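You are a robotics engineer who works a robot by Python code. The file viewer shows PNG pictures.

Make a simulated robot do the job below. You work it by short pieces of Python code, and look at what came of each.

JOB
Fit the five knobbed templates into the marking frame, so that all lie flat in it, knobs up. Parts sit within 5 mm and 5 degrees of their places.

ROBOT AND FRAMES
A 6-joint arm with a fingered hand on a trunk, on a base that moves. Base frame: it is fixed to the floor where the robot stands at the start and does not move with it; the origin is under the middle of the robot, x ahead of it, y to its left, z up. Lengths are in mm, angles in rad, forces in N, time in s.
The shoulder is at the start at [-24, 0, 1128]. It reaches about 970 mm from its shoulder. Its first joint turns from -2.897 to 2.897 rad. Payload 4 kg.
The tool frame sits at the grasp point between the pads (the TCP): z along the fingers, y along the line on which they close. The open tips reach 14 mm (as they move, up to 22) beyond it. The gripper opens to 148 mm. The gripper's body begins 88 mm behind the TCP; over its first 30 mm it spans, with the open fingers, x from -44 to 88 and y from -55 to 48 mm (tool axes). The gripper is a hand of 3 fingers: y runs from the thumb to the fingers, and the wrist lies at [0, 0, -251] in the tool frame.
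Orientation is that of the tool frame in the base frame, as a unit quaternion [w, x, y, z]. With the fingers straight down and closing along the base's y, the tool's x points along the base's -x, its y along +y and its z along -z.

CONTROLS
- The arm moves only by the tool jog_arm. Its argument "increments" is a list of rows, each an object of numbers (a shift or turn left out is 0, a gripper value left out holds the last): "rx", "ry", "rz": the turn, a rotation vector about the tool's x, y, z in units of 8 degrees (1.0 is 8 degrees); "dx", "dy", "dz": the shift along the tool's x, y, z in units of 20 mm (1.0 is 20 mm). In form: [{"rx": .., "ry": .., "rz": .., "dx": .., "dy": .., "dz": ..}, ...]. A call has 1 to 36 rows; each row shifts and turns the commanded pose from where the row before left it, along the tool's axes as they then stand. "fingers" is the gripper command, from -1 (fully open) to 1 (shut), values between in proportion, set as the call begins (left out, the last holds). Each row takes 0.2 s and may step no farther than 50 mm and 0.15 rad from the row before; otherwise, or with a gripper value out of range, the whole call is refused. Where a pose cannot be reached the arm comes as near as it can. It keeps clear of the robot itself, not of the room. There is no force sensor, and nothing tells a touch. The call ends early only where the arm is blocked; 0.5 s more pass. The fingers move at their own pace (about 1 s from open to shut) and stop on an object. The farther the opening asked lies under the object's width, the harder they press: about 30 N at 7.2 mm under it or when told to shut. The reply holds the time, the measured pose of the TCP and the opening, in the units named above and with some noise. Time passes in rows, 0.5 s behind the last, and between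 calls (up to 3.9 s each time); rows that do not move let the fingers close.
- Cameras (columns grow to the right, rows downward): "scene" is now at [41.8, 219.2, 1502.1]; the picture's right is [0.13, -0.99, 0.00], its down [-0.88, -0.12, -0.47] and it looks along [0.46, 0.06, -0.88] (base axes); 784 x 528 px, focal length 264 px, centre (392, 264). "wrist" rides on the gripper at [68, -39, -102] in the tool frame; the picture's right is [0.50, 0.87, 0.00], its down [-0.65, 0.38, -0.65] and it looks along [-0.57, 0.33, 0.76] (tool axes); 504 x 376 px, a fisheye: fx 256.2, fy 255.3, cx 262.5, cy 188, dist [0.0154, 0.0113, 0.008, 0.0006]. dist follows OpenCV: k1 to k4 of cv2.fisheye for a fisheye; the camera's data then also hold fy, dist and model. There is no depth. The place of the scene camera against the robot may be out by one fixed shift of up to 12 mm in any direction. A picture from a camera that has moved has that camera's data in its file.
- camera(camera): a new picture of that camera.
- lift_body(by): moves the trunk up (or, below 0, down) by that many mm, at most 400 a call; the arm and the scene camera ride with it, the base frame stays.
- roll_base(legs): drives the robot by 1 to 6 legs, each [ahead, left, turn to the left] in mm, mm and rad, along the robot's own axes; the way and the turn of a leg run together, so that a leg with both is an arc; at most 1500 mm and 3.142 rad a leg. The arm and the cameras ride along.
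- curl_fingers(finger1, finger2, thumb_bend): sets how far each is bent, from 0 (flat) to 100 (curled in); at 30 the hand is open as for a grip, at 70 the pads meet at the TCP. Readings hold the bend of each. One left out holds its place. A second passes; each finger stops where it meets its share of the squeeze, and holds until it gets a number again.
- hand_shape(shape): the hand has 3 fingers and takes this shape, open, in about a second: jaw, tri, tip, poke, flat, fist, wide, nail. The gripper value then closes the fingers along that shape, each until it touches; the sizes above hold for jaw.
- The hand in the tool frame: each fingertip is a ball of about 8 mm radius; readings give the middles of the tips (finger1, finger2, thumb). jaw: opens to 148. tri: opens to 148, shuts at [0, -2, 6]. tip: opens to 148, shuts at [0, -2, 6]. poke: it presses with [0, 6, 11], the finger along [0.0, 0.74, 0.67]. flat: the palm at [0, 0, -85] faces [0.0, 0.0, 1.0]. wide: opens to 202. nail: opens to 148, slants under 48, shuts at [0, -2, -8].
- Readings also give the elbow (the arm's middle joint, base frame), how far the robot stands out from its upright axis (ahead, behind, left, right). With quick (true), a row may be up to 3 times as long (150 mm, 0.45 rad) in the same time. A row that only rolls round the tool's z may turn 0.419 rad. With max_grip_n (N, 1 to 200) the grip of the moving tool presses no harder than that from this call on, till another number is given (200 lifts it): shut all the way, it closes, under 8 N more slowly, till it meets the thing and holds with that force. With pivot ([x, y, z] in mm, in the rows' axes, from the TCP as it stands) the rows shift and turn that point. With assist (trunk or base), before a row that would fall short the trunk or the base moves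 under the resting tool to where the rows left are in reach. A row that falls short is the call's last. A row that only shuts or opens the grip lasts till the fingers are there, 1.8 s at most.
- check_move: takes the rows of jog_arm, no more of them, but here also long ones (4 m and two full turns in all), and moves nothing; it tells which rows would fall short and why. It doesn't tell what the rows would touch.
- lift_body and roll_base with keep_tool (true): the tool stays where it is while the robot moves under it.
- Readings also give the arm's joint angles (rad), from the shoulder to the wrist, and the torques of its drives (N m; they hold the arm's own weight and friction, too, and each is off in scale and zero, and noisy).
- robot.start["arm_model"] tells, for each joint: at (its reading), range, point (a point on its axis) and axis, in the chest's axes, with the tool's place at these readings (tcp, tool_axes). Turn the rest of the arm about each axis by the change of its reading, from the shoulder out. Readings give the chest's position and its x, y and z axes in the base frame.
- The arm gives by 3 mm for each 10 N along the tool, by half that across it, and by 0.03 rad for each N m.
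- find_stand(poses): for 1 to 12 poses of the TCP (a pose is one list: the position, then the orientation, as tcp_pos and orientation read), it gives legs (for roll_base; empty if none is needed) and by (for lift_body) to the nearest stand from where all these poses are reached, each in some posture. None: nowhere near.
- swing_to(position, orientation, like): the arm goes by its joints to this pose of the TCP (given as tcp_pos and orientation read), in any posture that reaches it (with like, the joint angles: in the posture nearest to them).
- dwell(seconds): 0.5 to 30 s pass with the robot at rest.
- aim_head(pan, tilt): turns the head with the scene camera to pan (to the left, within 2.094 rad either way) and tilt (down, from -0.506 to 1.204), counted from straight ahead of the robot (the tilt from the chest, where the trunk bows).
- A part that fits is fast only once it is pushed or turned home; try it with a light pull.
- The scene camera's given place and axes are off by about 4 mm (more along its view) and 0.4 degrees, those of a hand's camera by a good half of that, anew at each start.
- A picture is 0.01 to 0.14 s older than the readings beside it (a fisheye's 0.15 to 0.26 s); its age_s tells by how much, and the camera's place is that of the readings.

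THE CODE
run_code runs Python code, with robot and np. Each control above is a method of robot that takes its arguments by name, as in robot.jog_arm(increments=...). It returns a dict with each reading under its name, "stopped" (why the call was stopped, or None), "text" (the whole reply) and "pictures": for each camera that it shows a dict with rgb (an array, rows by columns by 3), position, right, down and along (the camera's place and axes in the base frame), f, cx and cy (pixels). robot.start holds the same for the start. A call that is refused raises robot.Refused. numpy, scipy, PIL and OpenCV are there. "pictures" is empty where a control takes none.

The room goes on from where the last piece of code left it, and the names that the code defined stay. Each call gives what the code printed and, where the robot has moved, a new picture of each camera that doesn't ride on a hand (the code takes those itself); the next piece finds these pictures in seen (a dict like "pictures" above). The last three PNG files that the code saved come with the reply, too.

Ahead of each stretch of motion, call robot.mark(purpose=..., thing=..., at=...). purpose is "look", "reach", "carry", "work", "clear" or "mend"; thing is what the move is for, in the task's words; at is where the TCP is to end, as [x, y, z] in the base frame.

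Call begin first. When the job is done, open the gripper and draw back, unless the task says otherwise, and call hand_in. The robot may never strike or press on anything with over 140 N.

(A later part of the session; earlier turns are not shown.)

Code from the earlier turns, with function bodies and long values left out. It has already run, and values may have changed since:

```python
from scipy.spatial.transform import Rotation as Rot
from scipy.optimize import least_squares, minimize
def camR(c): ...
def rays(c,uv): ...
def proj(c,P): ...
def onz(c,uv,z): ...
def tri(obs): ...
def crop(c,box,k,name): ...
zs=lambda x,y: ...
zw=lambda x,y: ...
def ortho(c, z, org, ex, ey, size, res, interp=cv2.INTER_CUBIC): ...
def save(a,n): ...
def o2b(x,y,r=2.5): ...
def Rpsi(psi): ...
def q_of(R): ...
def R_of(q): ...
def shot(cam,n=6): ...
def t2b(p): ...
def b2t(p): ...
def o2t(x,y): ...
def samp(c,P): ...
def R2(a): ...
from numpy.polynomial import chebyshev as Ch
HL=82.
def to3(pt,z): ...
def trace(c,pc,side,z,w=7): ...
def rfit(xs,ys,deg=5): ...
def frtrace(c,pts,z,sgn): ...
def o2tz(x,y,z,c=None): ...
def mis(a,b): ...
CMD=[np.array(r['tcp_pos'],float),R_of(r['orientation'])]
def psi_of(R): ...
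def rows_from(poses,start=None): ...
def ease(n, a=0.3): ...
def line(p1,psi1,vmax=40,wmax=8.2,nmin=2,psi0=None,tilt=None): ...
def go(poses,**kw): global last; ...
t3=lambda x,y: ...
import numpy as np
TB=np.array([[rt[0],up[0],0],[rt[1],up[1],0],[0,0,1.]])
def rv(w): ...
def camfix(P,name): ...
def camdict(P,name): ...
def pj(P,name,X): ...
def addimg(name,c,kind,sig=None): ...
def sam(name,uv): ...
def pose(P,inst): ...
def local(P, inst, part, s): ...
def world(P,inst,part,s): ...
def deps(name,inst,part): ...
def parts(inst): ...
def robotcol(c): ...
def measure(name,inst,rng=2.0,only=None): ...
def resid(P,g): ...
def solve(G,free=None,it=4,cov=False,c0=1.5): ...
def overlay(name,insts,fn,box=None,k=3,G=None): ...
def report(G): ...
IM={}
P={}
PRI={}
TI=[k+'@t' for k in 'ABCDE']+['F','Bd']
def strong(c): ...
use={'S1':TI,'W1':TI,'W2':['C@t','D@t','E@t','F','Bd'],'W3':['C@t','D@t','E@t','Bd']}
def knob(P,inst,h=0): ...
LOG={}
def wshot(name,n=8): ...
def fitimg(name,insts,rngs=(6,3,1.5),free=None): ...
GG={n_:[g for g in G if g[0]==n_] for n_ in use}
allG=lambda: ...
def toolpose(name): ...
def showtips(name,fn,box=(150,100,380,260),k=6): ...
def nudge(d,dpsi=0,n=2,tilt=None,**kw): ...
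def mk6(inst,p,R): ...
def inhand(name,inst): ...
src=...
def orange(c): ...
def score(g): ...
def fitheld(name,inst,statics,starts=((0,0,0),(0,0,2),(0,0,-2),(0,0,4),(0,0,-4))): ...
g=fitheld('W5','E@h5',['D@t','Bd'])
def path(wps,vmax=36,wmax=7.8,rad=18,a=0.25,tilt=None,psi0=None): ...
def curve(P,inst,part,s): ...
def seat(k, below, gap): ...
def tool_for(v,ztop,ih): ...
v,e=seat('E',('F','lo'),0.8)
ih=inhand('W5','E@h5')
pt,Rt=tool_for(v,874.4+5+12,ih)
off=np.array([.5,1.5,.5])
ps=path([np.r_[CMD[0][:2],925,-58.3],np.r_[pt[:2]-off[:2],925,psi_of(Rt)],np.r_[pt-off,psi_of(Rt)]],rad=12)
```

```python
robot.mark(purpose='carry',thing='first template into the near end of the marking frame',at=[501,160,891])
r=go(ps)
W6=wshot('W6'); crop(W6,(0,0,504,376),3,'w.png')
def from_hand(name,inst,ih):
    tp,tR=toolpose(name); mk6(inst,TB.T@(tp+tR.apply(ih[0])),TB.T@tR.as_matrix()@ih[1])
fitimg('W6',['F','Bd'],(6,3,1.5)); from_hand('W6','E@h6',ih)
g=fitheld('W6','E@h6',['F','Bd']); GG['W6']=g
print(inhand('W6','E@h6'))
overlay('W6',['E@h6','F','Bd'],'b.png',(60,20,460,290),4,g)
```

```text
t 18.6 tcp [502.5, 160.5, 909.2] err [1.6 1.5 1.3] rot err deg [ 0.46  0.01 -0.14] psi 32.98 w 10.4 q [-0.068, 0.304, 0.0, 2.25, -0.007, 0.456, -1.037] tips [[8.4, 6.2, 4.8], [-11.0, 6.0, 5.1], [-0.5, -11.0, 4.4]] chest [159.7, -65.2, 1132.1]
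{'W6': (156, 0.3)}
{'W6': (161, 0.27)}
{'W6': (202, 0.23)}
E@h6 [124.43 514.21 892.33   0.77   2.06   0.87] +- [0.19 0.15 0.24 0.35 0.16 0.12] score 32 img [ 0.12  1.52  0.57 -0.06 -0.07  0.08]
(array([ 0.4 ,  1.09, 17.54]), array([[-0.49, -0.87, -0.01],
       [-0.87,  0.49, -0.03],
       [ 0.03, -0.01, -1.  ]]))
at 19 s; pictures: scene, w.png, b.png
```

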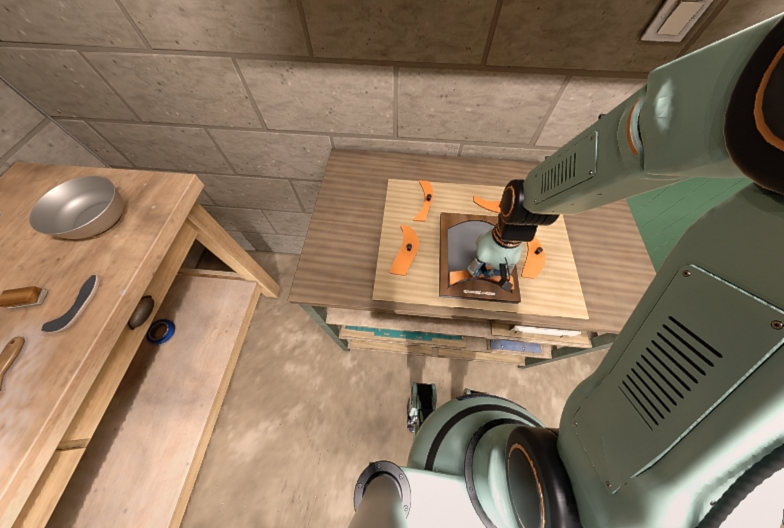

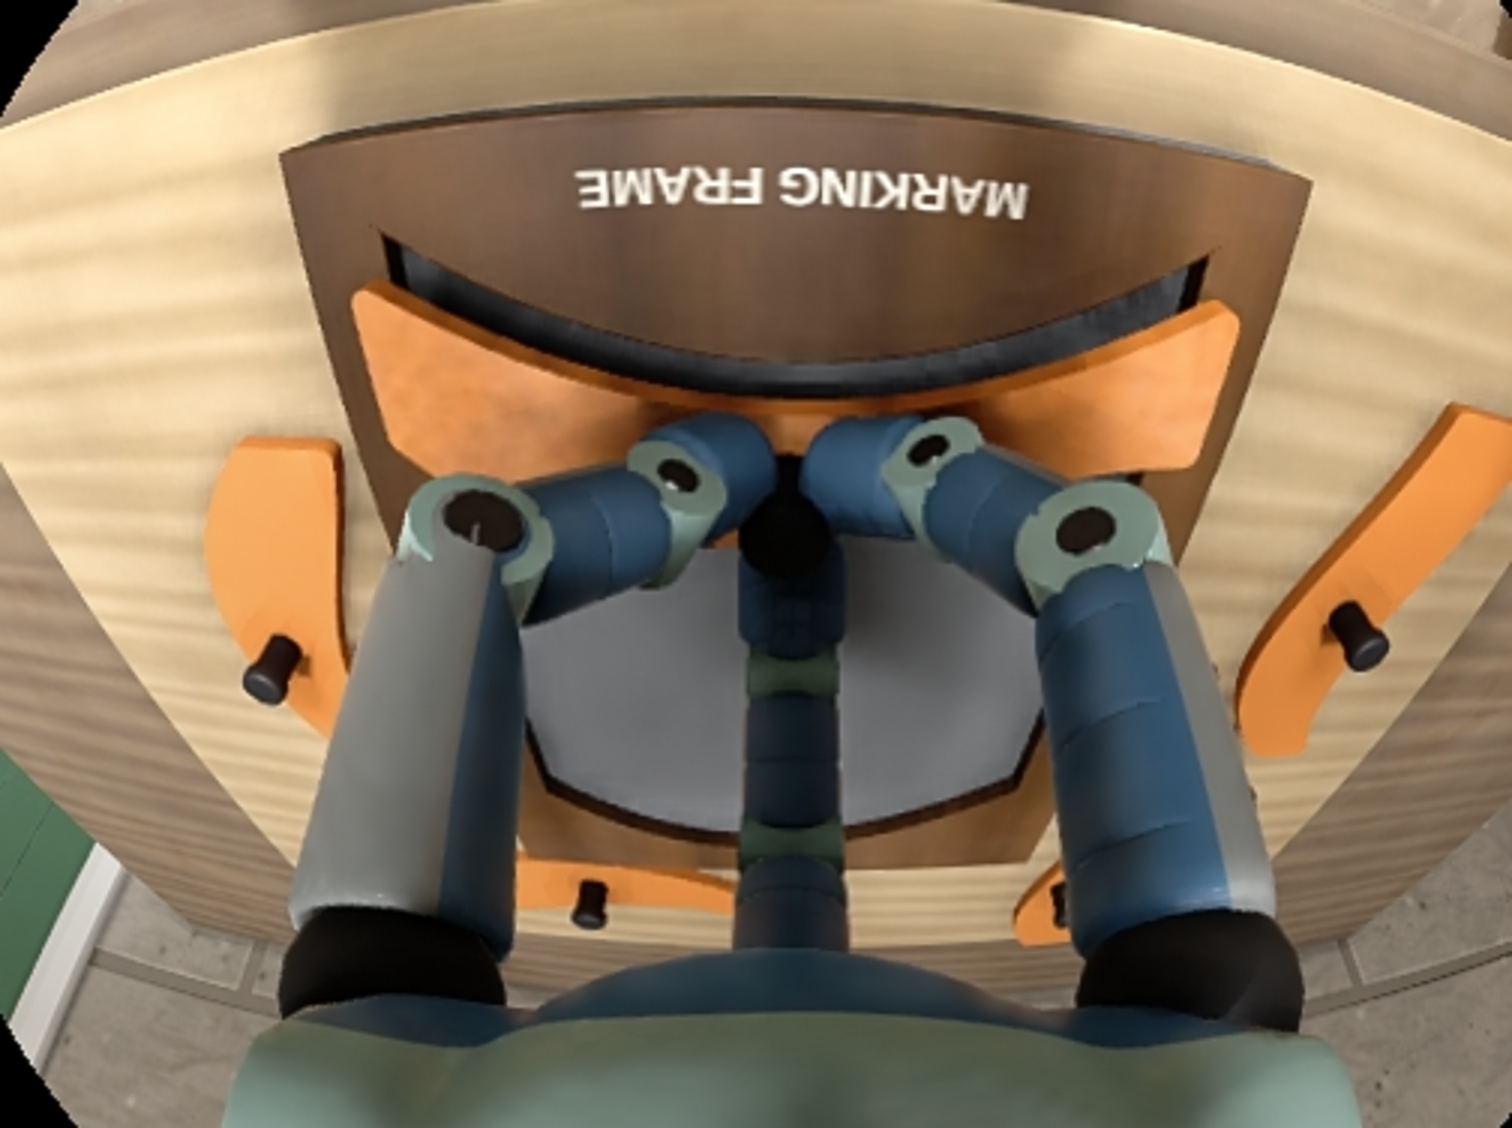

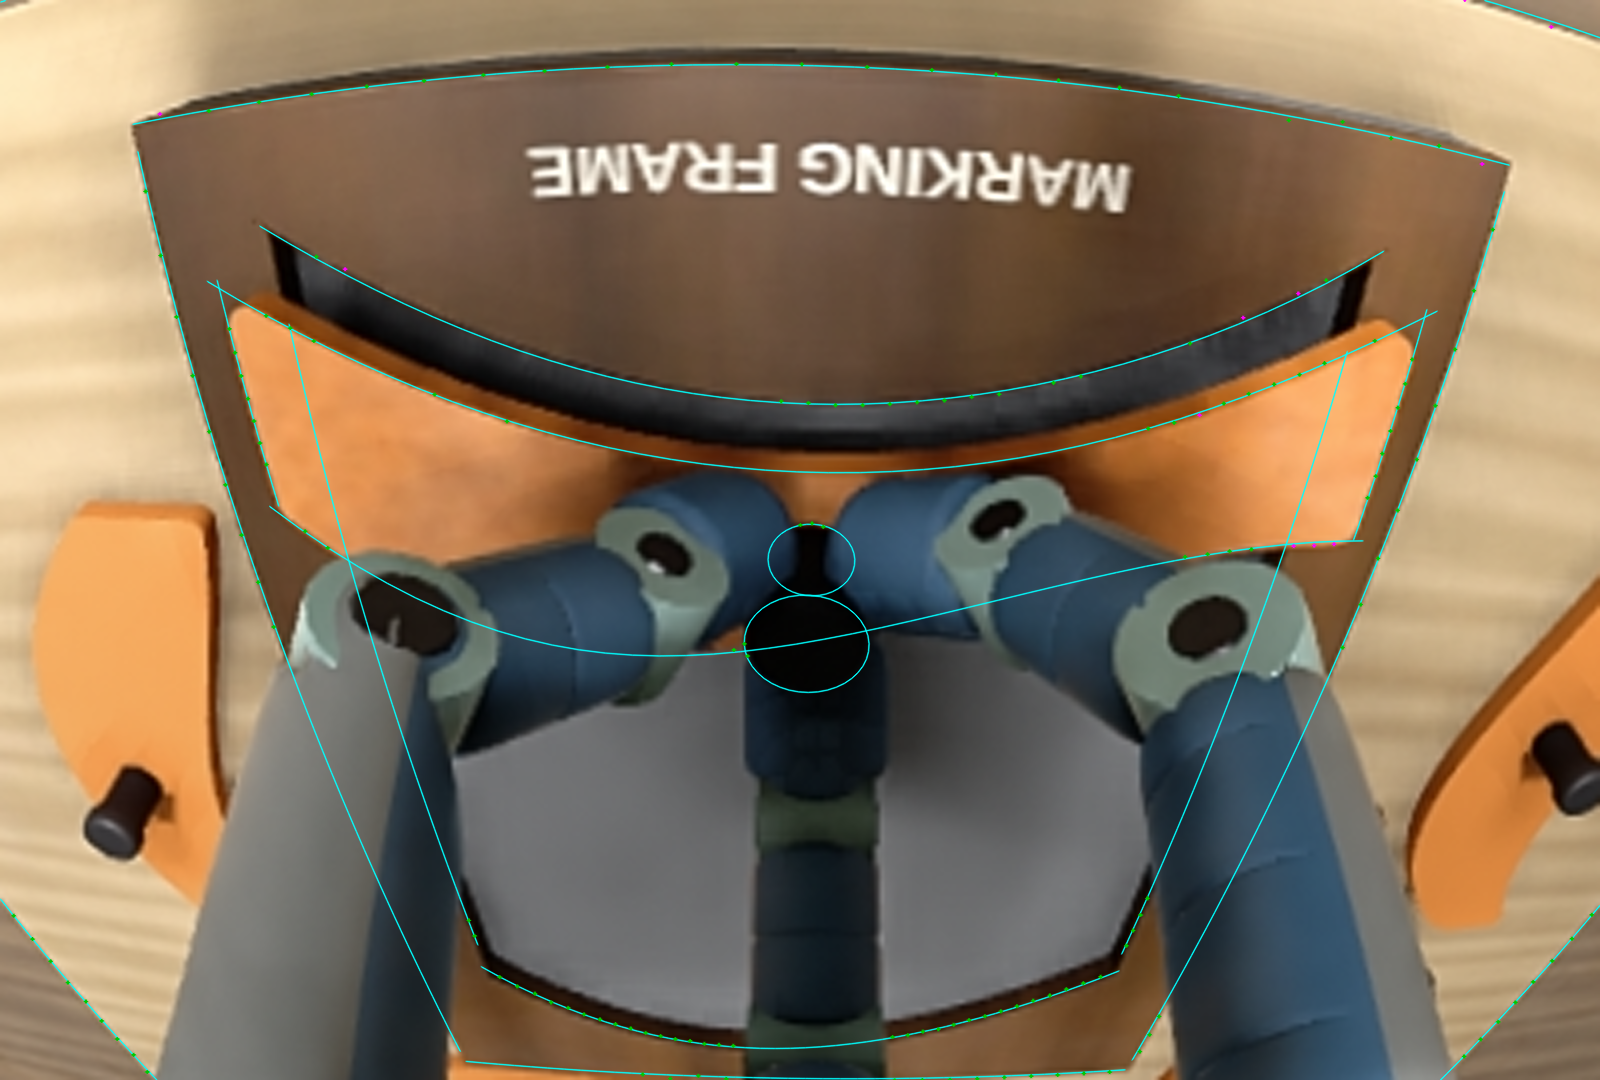

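```python
src=src.replace("&~strong(cb)&(cb.max(1)>60)","&~strong(cb)&((cb.max(1)>60) if part in 'nflr' else (cb[:,2]>0.8*cb[:,0]))")
src=src.replace("&(cb.max(1)>45)&(((ci","&(cb.max(1)>12)&(((ci")
src=src.replace("def robotcol(c): return (c[...,2]>c[...,0]*1.18+4)|(c[...,1]>c[...,0]*1.06+3)","def robotcol(c): return (c[...,2]>c[...,0]*1.25+9)|((c[...,1]>c[...,0]*1.06+4)&(c[...,1]>c[...,2]))")
src=src.replace("d=(sg*W*o,s*80-15,-sg*o,z)","d=(sg*W*o,s*90-20,-sg*o,z)")
# floor edges of the pocket
src=src.replace("    o=np.ones_like(s); z=0*s\n","""    o=np.ones_like(s); z=0*s
    if part.endswith('_b'):
        X,N,h=local(P,inst,part[:-2],s); X[:,2]-=h; return X,N,0.
""").replace("def deps(name,inst,part):\n","def deps(name,inst,part):\n    part=part.replace('_b','')\n")
src=src.replace("**{p:np.linspace(-.95,.95,24) for p in('L','R','n','f','l','r')}}","**{p:np.linspace(-.95,.95,24) for p in('n','f','l','r','hi_b')},**{p:np.linspace(-.97,.97,60) for p in('L','R','L_b','R_b')}}")
src=src.replace("        if 'mask' in c:","""        if part.endswith('_b'): ok&=((u-pj(P,name,world(P,inst,part[:-2],s)[0]))*n).sum(1)>3
        if 'mask' in c:""")
src=src.replace("            elif inst=='F': good","            elif part.endswith('_b'): good=(ci.max(1)<0.6*cb.max(1))&(np.abs(cb[:,0]-cb[:,2])<18)&(cb.max(1)>35)\n            elif inst=='F': good")
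exec(src)
P['zf'][0]=P['zf'][1]-7; PRI['zf']=(P['zf'].copy(),np.array([20.,20]))
use['W6']=['F','Bd','A@t','B@t','C@t','D@t','E@h6']; use['W5']=['D@t','Bd','E@h5']
def remeasure(names,rng=1.5):
    for n_ in names: GG[n_]=[g for i in use[n_] for g in measure(n_,i,rng)]
for k in 'ABCDE':
    for sd_ in('lo','hi'): PRI[k+sd_]=(np.r_[P[k+sd_][:4],0,0,0],np.array([20,20,20,20,.15,.1,.05]))
    P[k+'kn'][0]=0; PRI[k+'kn']=(np.zeros(2),np.array([.5,.05]))
PRI['Flo']=(np.r_[P['Flo'][:4],0,0,0],np.array([.05,20,20,20,.15,.1,.05])); PRI['Fhi']=(np.r_[P['Fhi'][:4],0,0,0],np.array([20,20,20,20,.15,.1,.05]))
PRI['t']=(np.array([5.]),np.array([.3]))
remeasure(['W6'],3); solve(allG()); remeasure(use); sd=solve(allG(),cov=True); remeasure(['W6']); sd=solve(allG(),cov=True); report(allG())
for k in('cam:wrist','img:W4','img:W5','img:W6','zb','t','L','W','knob','zf','fo','pose:F','pose:E@h5','pose:E@h6','Flo','Elo','Ehi','Fhi'): print(k,P[k],sd[k])
overlay('W6',use['W6'],'b.png',(0,20,504,320),4,GG['W6'])
```

```text
{'S1': (905, 0.1), 'W1': (828, 0.09), 'W2': (424, 0.09), 'W3': (199, 0.07), 'W0': (684, 0.11), 'S0': (894, 0.1), 'W4': (148, 0.08), 'W5': (133, 0.07), 'W6': (592, 0.09)}
cam:wrist [ 0.39 -1.24 -2.11  0.1   0.07 -0.29] [0.51 1.41 1.63 0.08 0.12 0.13]
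img:W4 [ 1.19  0.49  0.27 -0.11 -0.21  0.13] [0.4  0.42 0.37 0.13 0.1  0.08]
img:W5 [-0.66 -0.79  0.16  0.03 -0.1   0.15] [0.4  0.47 0.4  0.15 0.13 0.08]
img:W6 [ 0.1   1.05 -0.35  0.11 -0.08  0.13] [0.54 0.49 0.46 0.09 0.08 0.07]
zb [855.41] [2.13]
t [5.83] [0.16]
L [160.24] [0.39]
W [161.55] [0.36]
knob [ 7.85  6.2  19.12] [0.06 0.1  0.15]
zf [867.56 874.48] [2.12 2.12]
fo [-100.34  100.19 -129.25  131.48] [0.29 0.26 0.26 0.53]
pose:F [123.38 576.74   0.25] [0.73 0.76 0.16]
pose:E@h5 [372.51 604.22 861.56  -0.04   0.35 -91.21] [0.52 0.58 2.13 0.22 0.34 0.39]
pose:E@h6 [124.94 512.88 892.47   0.24   2.02   0.82] [0.7  0.76 2.12 0.33 0.18 0.38]
Flo [-95.41   0.04 -15.89  -0.02  -0.05   0.02   0.01] [0.05 0.34 0.24 0.23 0.12 0.09 0.05]
Elo [-29.8    0.13 -15.62   0.02  -0.01   0.01   0.  ] [0.14 0.54 0.1  0.09 0.07 0.05 0.04]
Ehi [  2.89   4.54 -11.6   -5.45   0.03   0.04  -0.  ] [0.15 0.42 0.12 0.11 0.09 0.07 0.04]
Fhi [ 93.93   3.4  -18.78  -1.72   0.03  -0.    -0.01] [0.49 0.24 0.21 0.18 0.11 0.09 0.05]
at 19 s; pictures: none, as the robot has not moved
```

View /workdir/runs/start0/b.png

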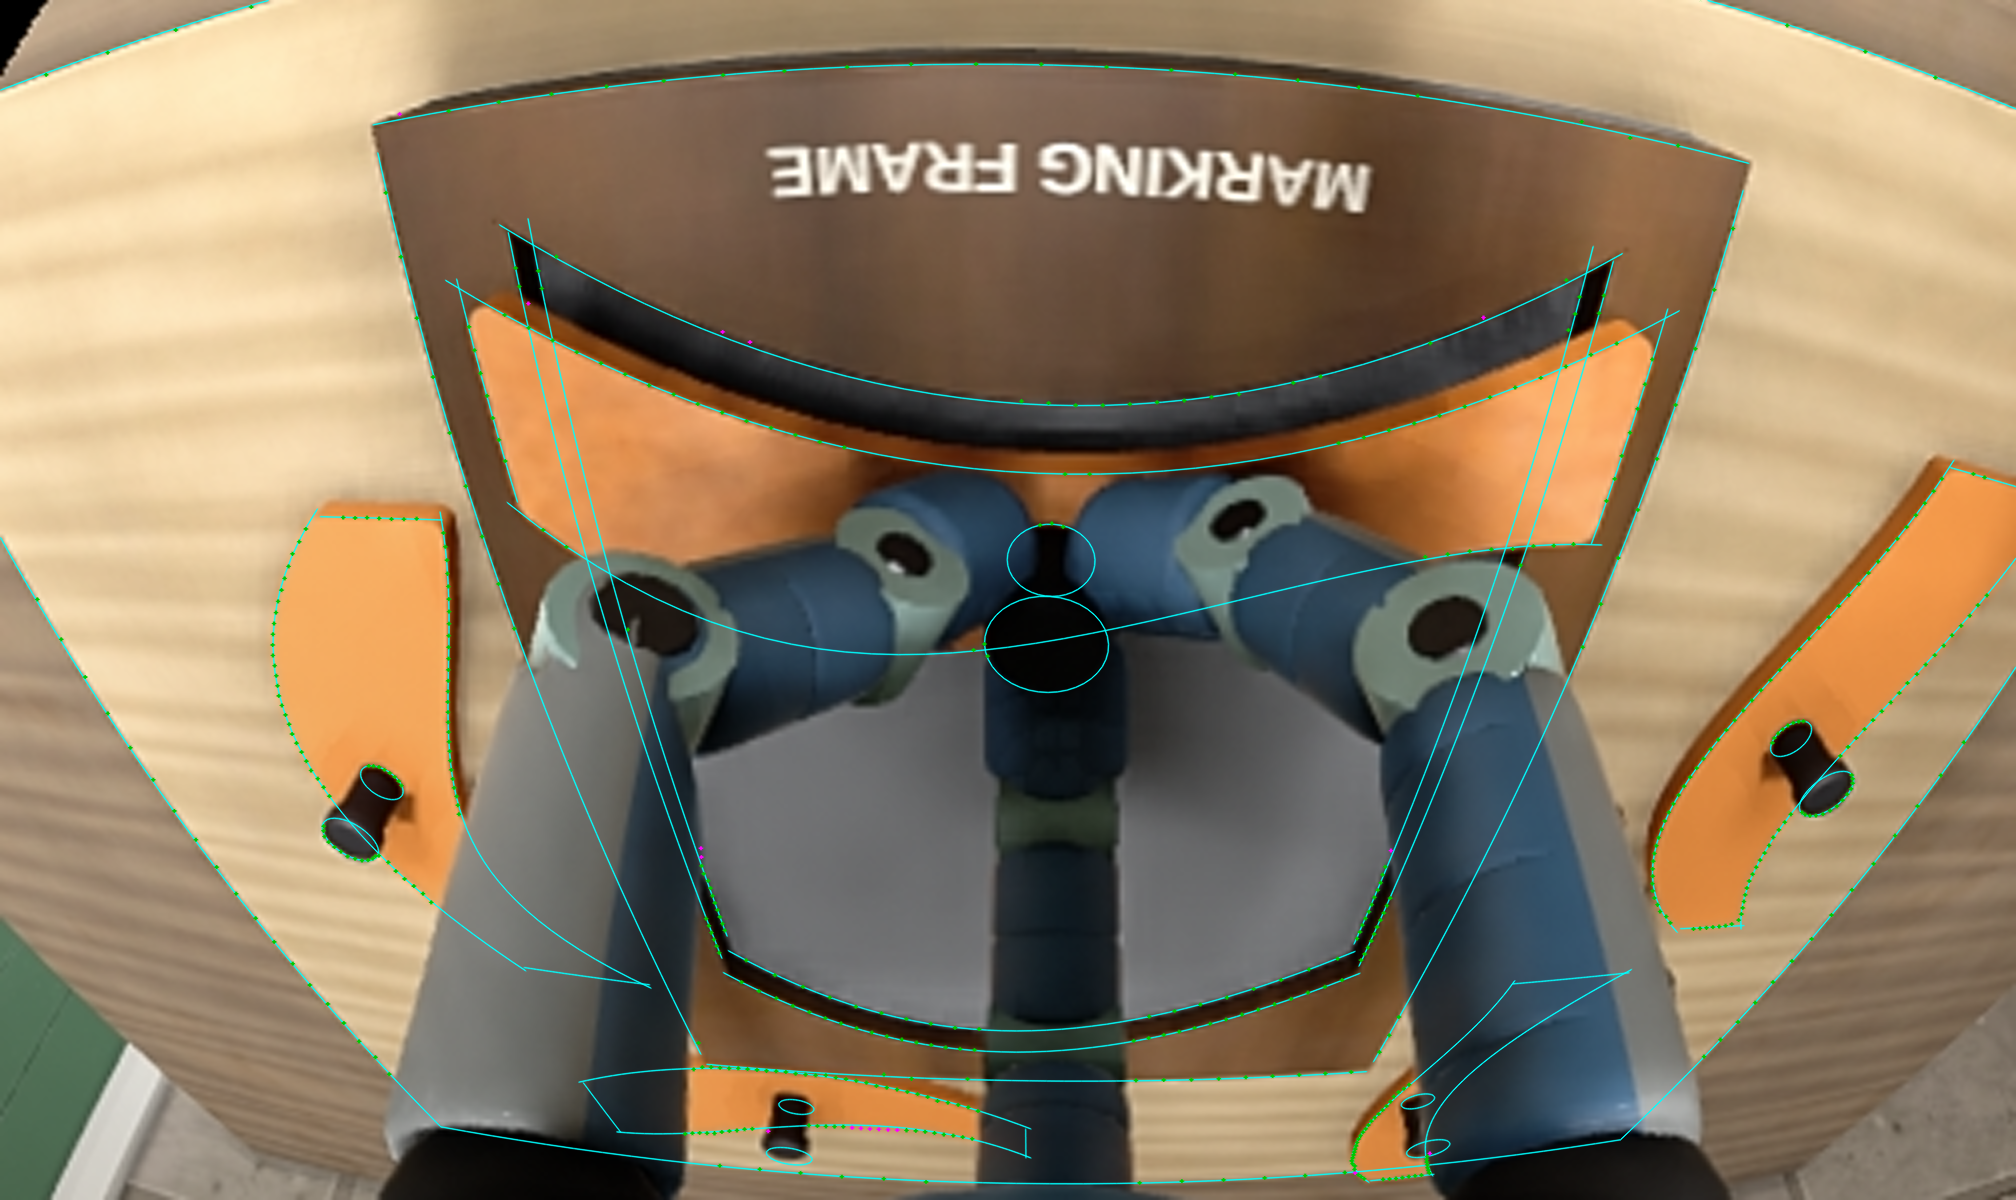

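```python
def aim(name,inst,v,ztop,tilt=(0,0)):
    # commanded pose that brings the held piece from its measured pose to v, ztop
    p,R=pose(P,inst); Rn=rv([tilt[0],tilt[1],0])@rv([0,0,v[2]]); dR=TB@Rn@R.T@TB.T
    tp,tR=toolpose(name); tn=TB@np.r_[v[:2],ztop]+dR@(tp-TB@p)
    c0,R0=LOG[name]['cmd']; return c0+(tn-tp),Rot.from_matrix(dR)*R0
def seg(a,b,n,sm=True):
    w=(b[1]*a[1].inv()).as_rotvec(); s=ease(n) if sm else np.arange(1,n+1)/n
    return [(a[0]+(b[0]-a[0])*u,Rot.from_rotvec(w*u)*a[1]) for u in s]
def look(name,k,statics,prev,box=(60,30,460,230),starts=((0,0,0),(0,0,1.5),(0,0,-1.5))):
    wshot(name); inst=k+'@h'+name[1:]
    P['img:'+name]=np.zeros(6); fitimg(name,statics,(6,3,1.5)); from_hand(name,inst,inhand(*prev))
    GG[name]=fitheld(name,inst,statics,starts); use[name]=statics+[inst]
    a,b=inhand(name,inst); print('in hand',a,np.degrees(Rot.from_matrix(b@inhand(*prev)[1].T).as_rotvec()))
    overlay(name,use[name],'b.png',box,4,GG[name]); return name,inst
def rel(inst,v):
    w=P['pose:'+inst]; print('vs seat: dx %.2f dy %.2f dyaw %.2f | top above seated %.2f | tilt'%(w[0]-v[0],w[1]-v[1],w[5]-v[2],w[2]-P['zf'][0]-P['t'][0]),w[3:5])
v,e=seat('E',('F','lo'),1.8); print(v,e)
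tg=aim('W6','E@h6',v,P['zf'][1]+P['t'][0]+2)
print(tg[0]-CMD[0],np.degrees((tg[1]*CMD[1].inv()).as_rotvec()))
r=go(seg(CMD,tg,4))
st=['F','Bd','B@t','C@t','D@t']
cur=look('W7','E',st,('W6','E@h6')); rel(cur[1],seat('E',('F','lo'),0)[0])
```

```text
[123.65 513.05   0.22] 0.12065122632491987
[ -0.79   1.75 -10.15] [-1.85 -0.84 -0.61]
t 19.8 tcp [501.5, 162.8, 898.9] err [1.4 2.  1.1] rot err deg [ 0.16 -0.01  0.13] psi 32.63 w 10.4 q [-0.099, 0.333, 0.0, 2.243, -0.105, 0.443, -0.909] tips [[8.4, 6.2, 4.8], [-11.0, 6.0, 5.1], [-0.5, -11.0, 4.4]] chest [159.6, -65.2, 1132.1]
{'W7': (438, 0.1)}
{'W7': (438, 0.09)}
{'W7': (498, 0.09)}
E@h7 [124.   513.46 880.76  -0.07  -0.05   0.32] +- [0.13 0.1  0.17 0.28 0.14 0.08] score 50 img [ 0.32  0.29 -0.27  0.11  0.1   0.23]
in hand [-1.31 -0.21 18.39] [-0.06 -0.06  0.2 ]
vs seat: dx 0.34 dy 2.21 dyaw 0.11 | top above seated 7.37 | tilt [-0.07 -0.05]
at 20 s; pictures: scene, b.png
```

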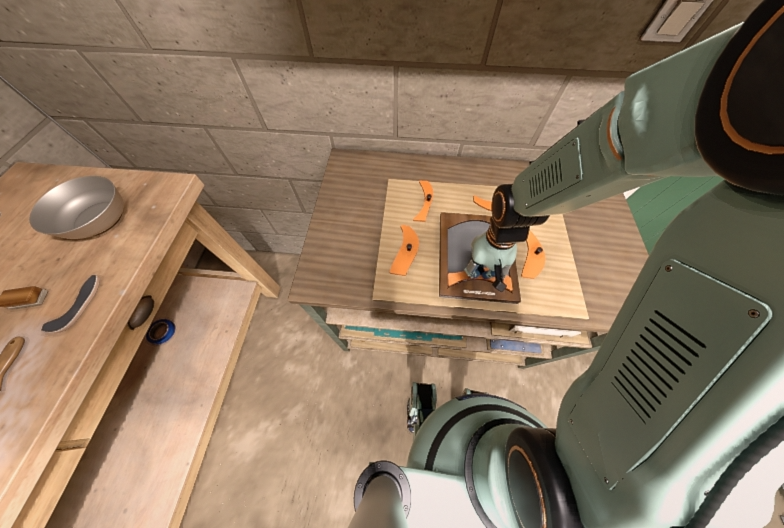

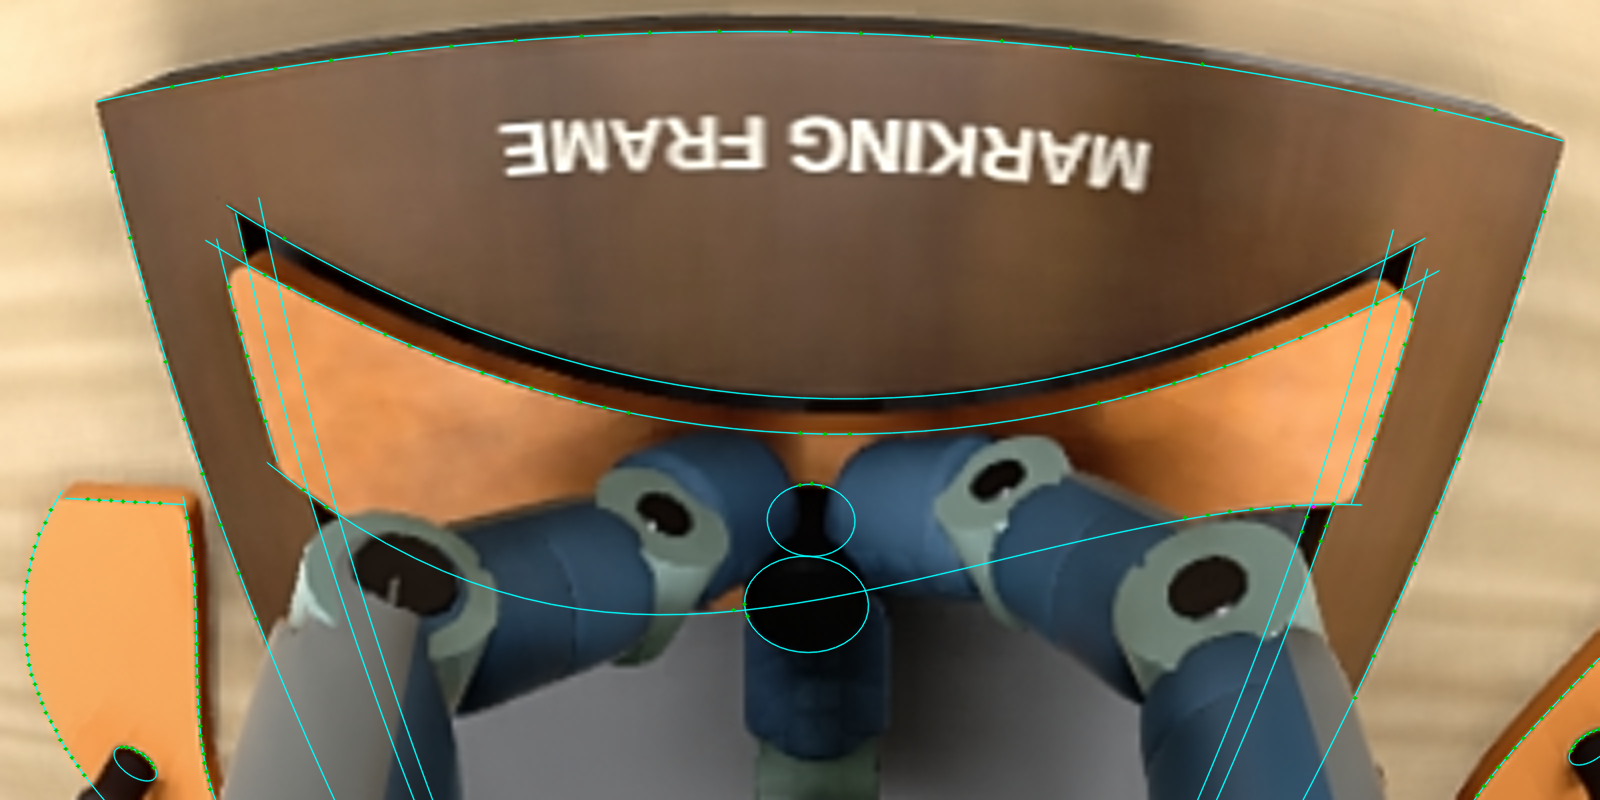

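```python
print(inhand('W6','E@h6')[0], toolpose('W6')[0], toolpose('W7')[0])
zs_=P['zf'][0]+P['t'][0]
v=seat('E',('F','lo'),1.6)[0]
tg=aim(*cur,v,zs_+2.5)
r=go(seg(CMD,tg,3))
cur=look('W8','E',st,cur); rel(cur[1],seat('E',('F','lo'),0)[0])
```

```text
[ 0.2   0.68 17.54] [502.85 160.65 910.01] [501.07 163.21 899.13]
t 20.7 tcp [501.0, 160.7, 892.8] err [ 1.6 -0.1 -0.1] rot err deg [0.19 0.14 0.12] psi 32.52 w 10.4 q [-0.099, 0.346, 0.0, 2.246, -0.108, 0.428, -0.906] tips [[8.4, 6.2, 4.8], [-11.0, 6.0, 5.1], [-0.5, -11.0, 4.4]] chest [159.8, -65.2, 1132.1]
{'W8': (432, 0.09)}
{'W8': (432, 0.09)}
{'W8': (496, 0.09)}
E@h8 [123.43 512.47 876.85   0.22  -0.72   0.12] +- [0.13 0.1  0.18 0.29 0.14 0.09] score 54 img [ 1.16  0.75  0.3   0.11 -0.13  0.14]
in hand [-0.33  1.22 16.  ] [ 0.36 -0.57  0.01]
vs seat: dx -0.23 dy 1.22 dyaw -0.09 | top above seated 3.46 | tilt [ 0.22 -0.72]
at 21 s; pictures: scene, b.png
```

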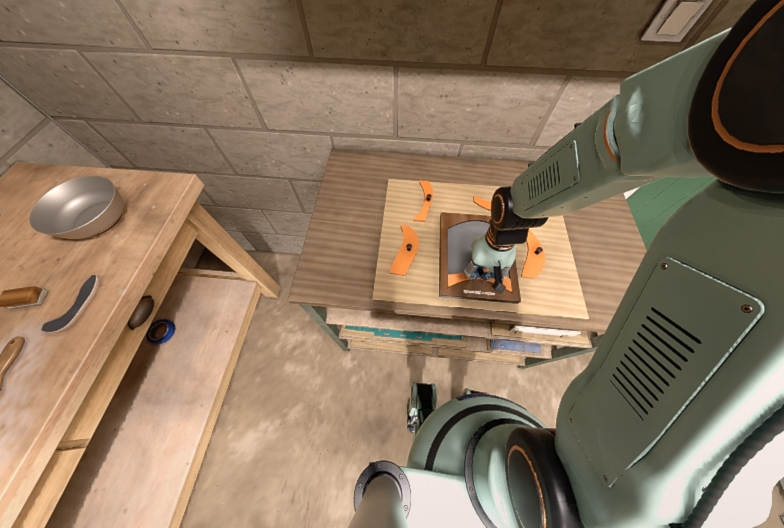

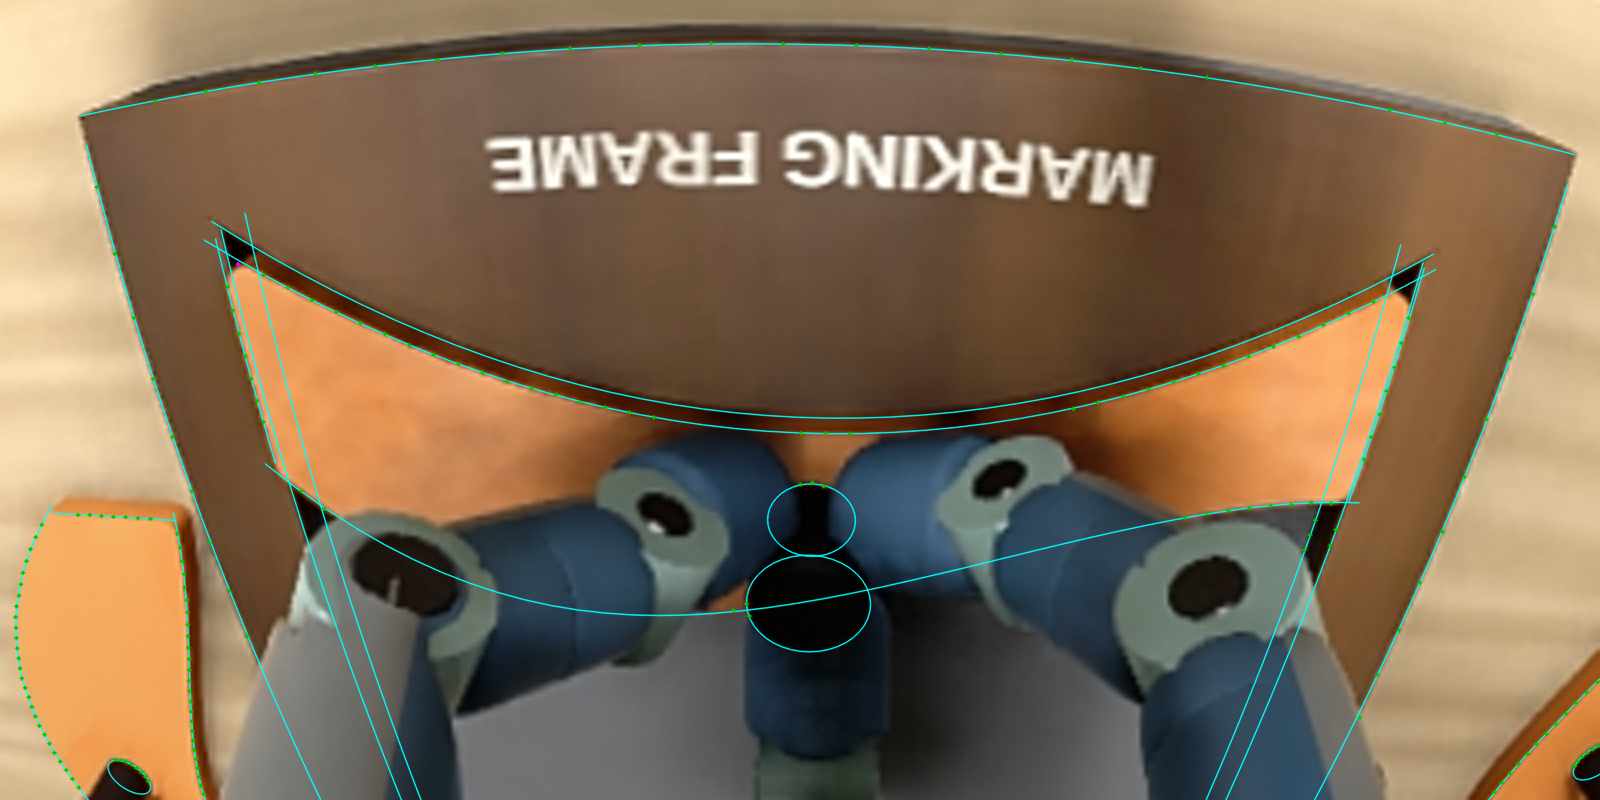

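```python
ex=[]
for n_,l in LOG.items():
    c=IM[n_]; ex.append(np.r_[c['R0'].T@(np.array(l['r']['tcp_pos'])-c['position']),np.degrees(Rot.from_matrix(c['R0'].T@R_of(l['r']['orientation']).as_matrix()).as_rotvec())]); 
ex=np.array(ex); print(ex)
EXp=ex[:,:3].mean(0); EXR=rv(ex[:,3:].mean(0))
def toolpose(name):
    c=IM[name]; n=P['img:'+name]; R=c['R0']@rv(n[3:])
    return c['position']+c['R0']@n[:3]+R@EXp,Rot.from_matrix(R@EXR)
for n_ in LOG: print(n_,toolpose(n_)[0]-LOG[n_]['cmd'][0],np.degrees((toolpose(n_)[1]*LOG[n_]['cmd'][1].inv()).as_rotvec()), inhand(n_,'E@h'+n_[1:])[0] if n_!='W4' else '')
v=seat('E',('F','lo'),0.3)[0]
tg=aim(*cur,v,zs_-0.3,tilt=(0,-0.4))
r=go(seg(CMD,tg,3))
cur=look('W9','E',st,cur); rel(cur[1],seat('E',('F','lo'),0)[0])
```

```text
[[  1.13  -6.77 129.66  36.97  21.44 -57.27]
 [ -0.35  -9.26 128.34  36.98  21.33 -57.33]
 [ -0.07  -5.85 128.5   36.88  21.35 -57.22]
 [  1.46  -5.92 127.3   36.9   21.42 -57.42]
 [ -0.22  -7.41 129.27  36.97  21.39 -57.25]]
W4 [1.81 1.12 1.88] [-0.11 -0.07 -0.14] 
W5 [1.97 1.43 1.16] [ 0.15  0.02 -0.1 ] [ 0.29  0.54 18.1 ]
W6 [1.01 1.55 1.2 ] [ 0.37  0.15 -0.21] [-0.76  0.72 16.67]
W7 [ 1.56  1.47 -0.35] [ 0.28  0.22 -0.11] [-0.77  0.72 16.67]
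W8 [1.13 1.45 0.67] [ 0.14  0.2  -0.03] [-0.75  0.77 16.74]
t 21.8 tcp [500.8, 159.9, 891.1] err [ 2.  -0.1  1.9] rot err deg [-0.08 -0.21  0.25] psi 32.74 w 10.8 q [-0.098, 0.349, 0.0, 2.25, -0.108, 0.419, -0.906] tips [[8.4, 6.2, 4.8], [-10.0, 6.8, 4.8], [-0.5, -11.0, 4.4]] chest [159.6, -65.4, 1132.1]
{'W9': (432, 0.1)}
{'W9': (432, 0.1)}
{'W9': (491, 0.11)}
E@h9 [123.35 512.07 872.46  -1.19  -0.13   0.35] +- [0.13 0.13 0.2  0.3  0.16 0.11] score 43 img [ 0.83 -0.9   2.11  0.09 -0.12  0.2 ]
in hand [-1.3   1.26 17.21] [ 0.18  1.53 -0.26]
vs seat: dx -0.31 dy 0.82 dyaw 0.14 | top above seated -0.93 | tilt [-1.19 -0.13]
at 22 s; pictures: scene, b.png
```

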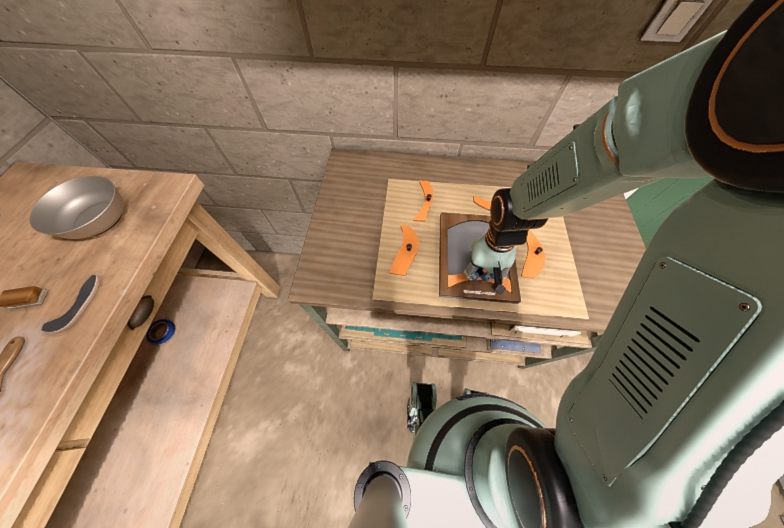

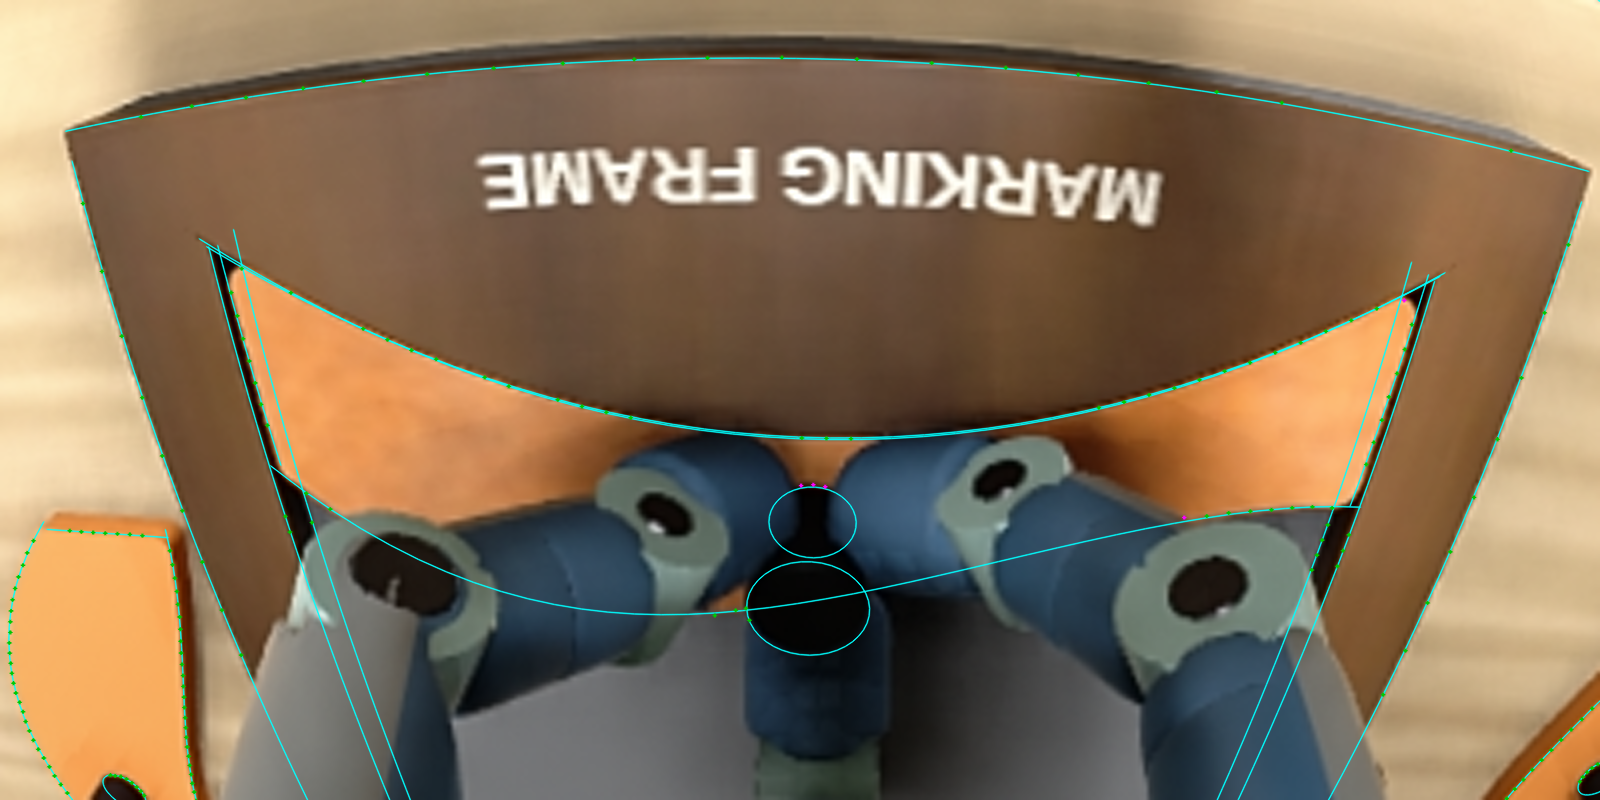

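```python
del GG['W9']
sd=solve(allG(),cov=True)
for k in('cam:wrist','zb','t','L','W','zf','pose:F','pose:C@t'): print(k,P[k],sd[k])
offs=np.array([toolpose(n_)[0]-LOG[n_]['cmd'][0] for n_ in('W4','W5','W6','W7','W8')]); print(offs)
CMD[0]=CMD[0]+offs.mean(0)
for n_ in LOG: LOG[n_]['cmd']=(LOG[n_]['cmd'][0]+offs.mean(0),LOG[n_]['cmd'][1])
def grasp_pose(k):
    kb=knob(P,k+'@t'); return kb+[0,0,17.6],31.5+P['pose:'+k+'@t'][2]
gp,psi=grasp_pose('C'); print(gp,psi)
def to_next(gp,psi,zc=928):
    p0=CMD[0]; ps0=psi_of(CMD[1])
    return path([np.r_[p0[:2],zc,ps0],np.r_[gp[:2],zc,psi],np.r_[gp,psi]],rad=14,a=0.2)
ps=to_next(gp,psi); print(len(ps))
print(robot.check_move(increments=rows_from(ps))['text'])
for p_,R_ in ps[:5]+ps[-6:]: print(p_,round(psi_of(R_),1))
```

```text
cam:wrist [ 0.34 -1.12 -1.96  0.13  0.11 -0.3 ] [0.45 1.21 1.42 0.07 0.11 0.12]
zb [855.37] [1.81]
t [5.92] [0.14]
L [160.09] [0.34]
W [161.48] [0.31]
zf [867.56 874.46] [1.8 1.8]
pose:F [123.65 576.58   0.31] [0.63 0.61 0.14]
pose:C@t [ 206.13  764.04 -179.16] [ 0.97 13.75  1.11]
[[ 1.85  1.13  1.88]
 [ 2.03  1.44  1.12]
 [ 1.03  1.12  1.21]
 [ 1.57  1.05 -0.32]
 [ 1.15  1.03  0.7 ]]
[759.15 223.45 878.88] -147.66347570011135
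31
every row is in reach
fingertips at the last pose, as now bent (base frame): [[768.0, 218.0, 875.0], [749.0, 216.0, 874.0], [758.0, 234.0, 875.0]]
[500.36 161.18 892.87] 32.5
[500.36 161.18 901.02] 32.5
[500.37 161.19 914.03] 32.5
[507.45 162.89 924.61] 27.6
[517.39 165.28 927.33] 20.6
[746.9  220.51 927.84] -139.1
[756.66 222.86 919.74] -145.9
[759.15 223.45 902.82] -147.7
[759.15 223.45 889.82] -147.7
[759.15 223.45 881.66] -147.7
[759.15 223.45 878.88] -147.7
at 22 s; pictures: scene
```

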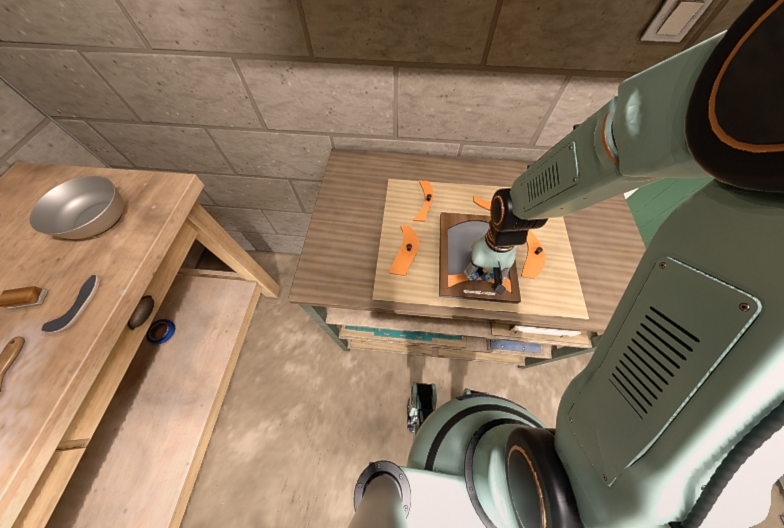

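```python
for k in 'ABCDE':
    m=(Ch.chebval(0,P[k+'lo'])+Ch.chebval(0,P[k+'hi']))/2; print(k,round(m,2),P[k+'kn'])
    if k in 'AC':
        P[k+'lo'][0]-=m; P[k+'hi'][0]-=m; P['pose:'+k+'@t'][:2]+=R2(np.radians(P['pose:'+k+'@t'][2]))@[0,m]
        for s_ in('lo','hi'): PRI[k+s_]=(np.r_[P[k+s_][:4],0,0,0],np.array([.5,20,20,20,.15,.1,.05]))
sd=solve(allG(),cov=True)
gp,psi=grasp_pose('C'); print(gp,psi,sd['pose:C@t'])
overlay('W1',TI,'a.png',(220,160,400,250),8); overlay('W6',use['W6'],'b.png',(160,270,380,330),7)
```

```text
A 0.08 [0. 0.]
B 0.16 [ 0.04 -0.  ]
C 5.68 [0. 0.]
D -0.2 [0.06 0.  ]
E 0.14 [ 0.02 -0.  ]
[754.35 220.42 878.88] -147.66606082088654 [0.97 0.77 1.11]
at 22 s; pictures: a.png, b.png
```

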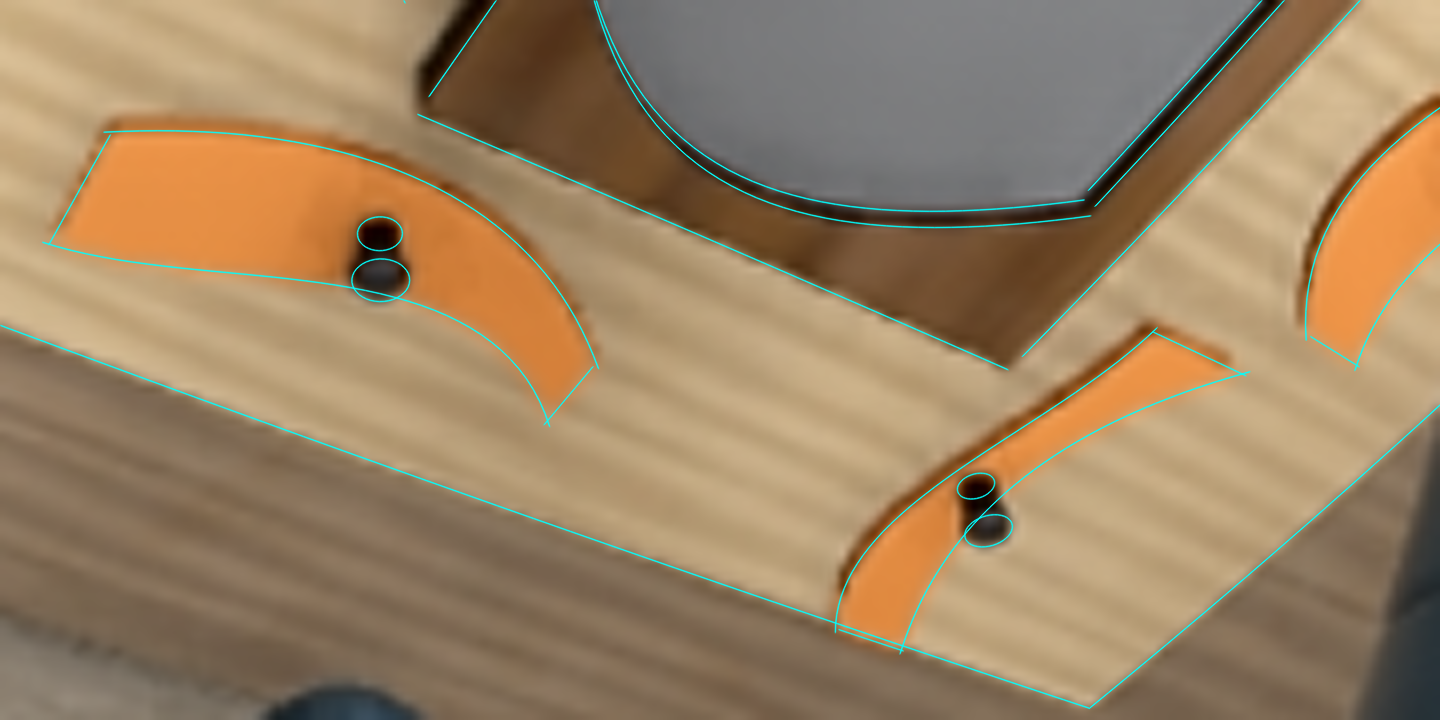

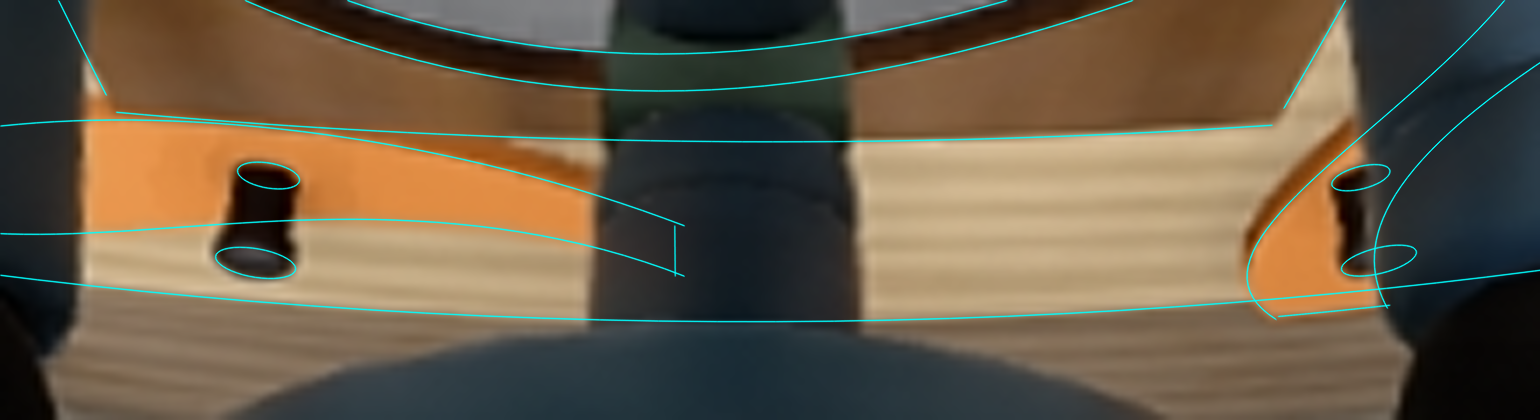

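```python
robot.mark(purpose='clear',thing='first template',at=[float(CMD[0][0]),float(CMD[0][1]),928])
r=go([(CMD[0].copy(),CMD[1])],fingers=0.5)
robot.mark(purpose='reach',thing='second template (at the back), by its knob',at=[float(x) for x in gp])
r=go(to_next(gp,psi))
wshot('W10'); use['W10']=['C@t','Bd','F','A@t','D@t']
GG['W10']=fitimg('W10',use['W10'])
sd=solve(allG(),cov=True); remeasure(['W10']); sd=solve(allG(),cov=True)
tp,tR=toolpose('W10'); print(tp-CMD[0],'knob in tool',tR.inv().apply(knob(P,'C@t')-tp),P['pose:C@t'],sd['pose:C@t'])
overlay('W10',use['W10'],'b.png',None,3,GG['W10'])
```

```text
t 23.5 tcp [500.8, 160.0, 889.7] err [ 0.4 -1.2 -0.4] rot err deg [-0.08 -0.21  0.25] psi 32.74 w 32.8 q [-0.099, 0.353, 0.0, 2.25, -0.112, 0.417, -0.902] tips [[15.4, 8.3, 2.7], [-14.5, 9.0, 3.4], [0.3, -19.5, 3.4]] chest [159.8, -65.1, 1132.1]
t 30.2 tcp [754.6, 219.5, 881.0] err [ 0.2 -0.9  2.1] rot err deg [ 0.24 -0.34  0.07] psi -147.59 w 36.4 q [0.073, 0.838, 0.0, 1.253, 0.012, 0.916, 1.962] tips [[22.7, 12.9, 5.8], [-23.2, 13.1, 5.7], [-0.2, -27.3, 6.0]] chest [159.5, -65.4, 1132.1]
{'W10': (276, 0.14)}
[-0.69 -2.17  0.29] knob in tool [ 0.56  0.17 17.51] [ 208.06  757.16 -178.75] [0.53 0.45 0.57]
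at 30 s; pictures: scene, b.png
```

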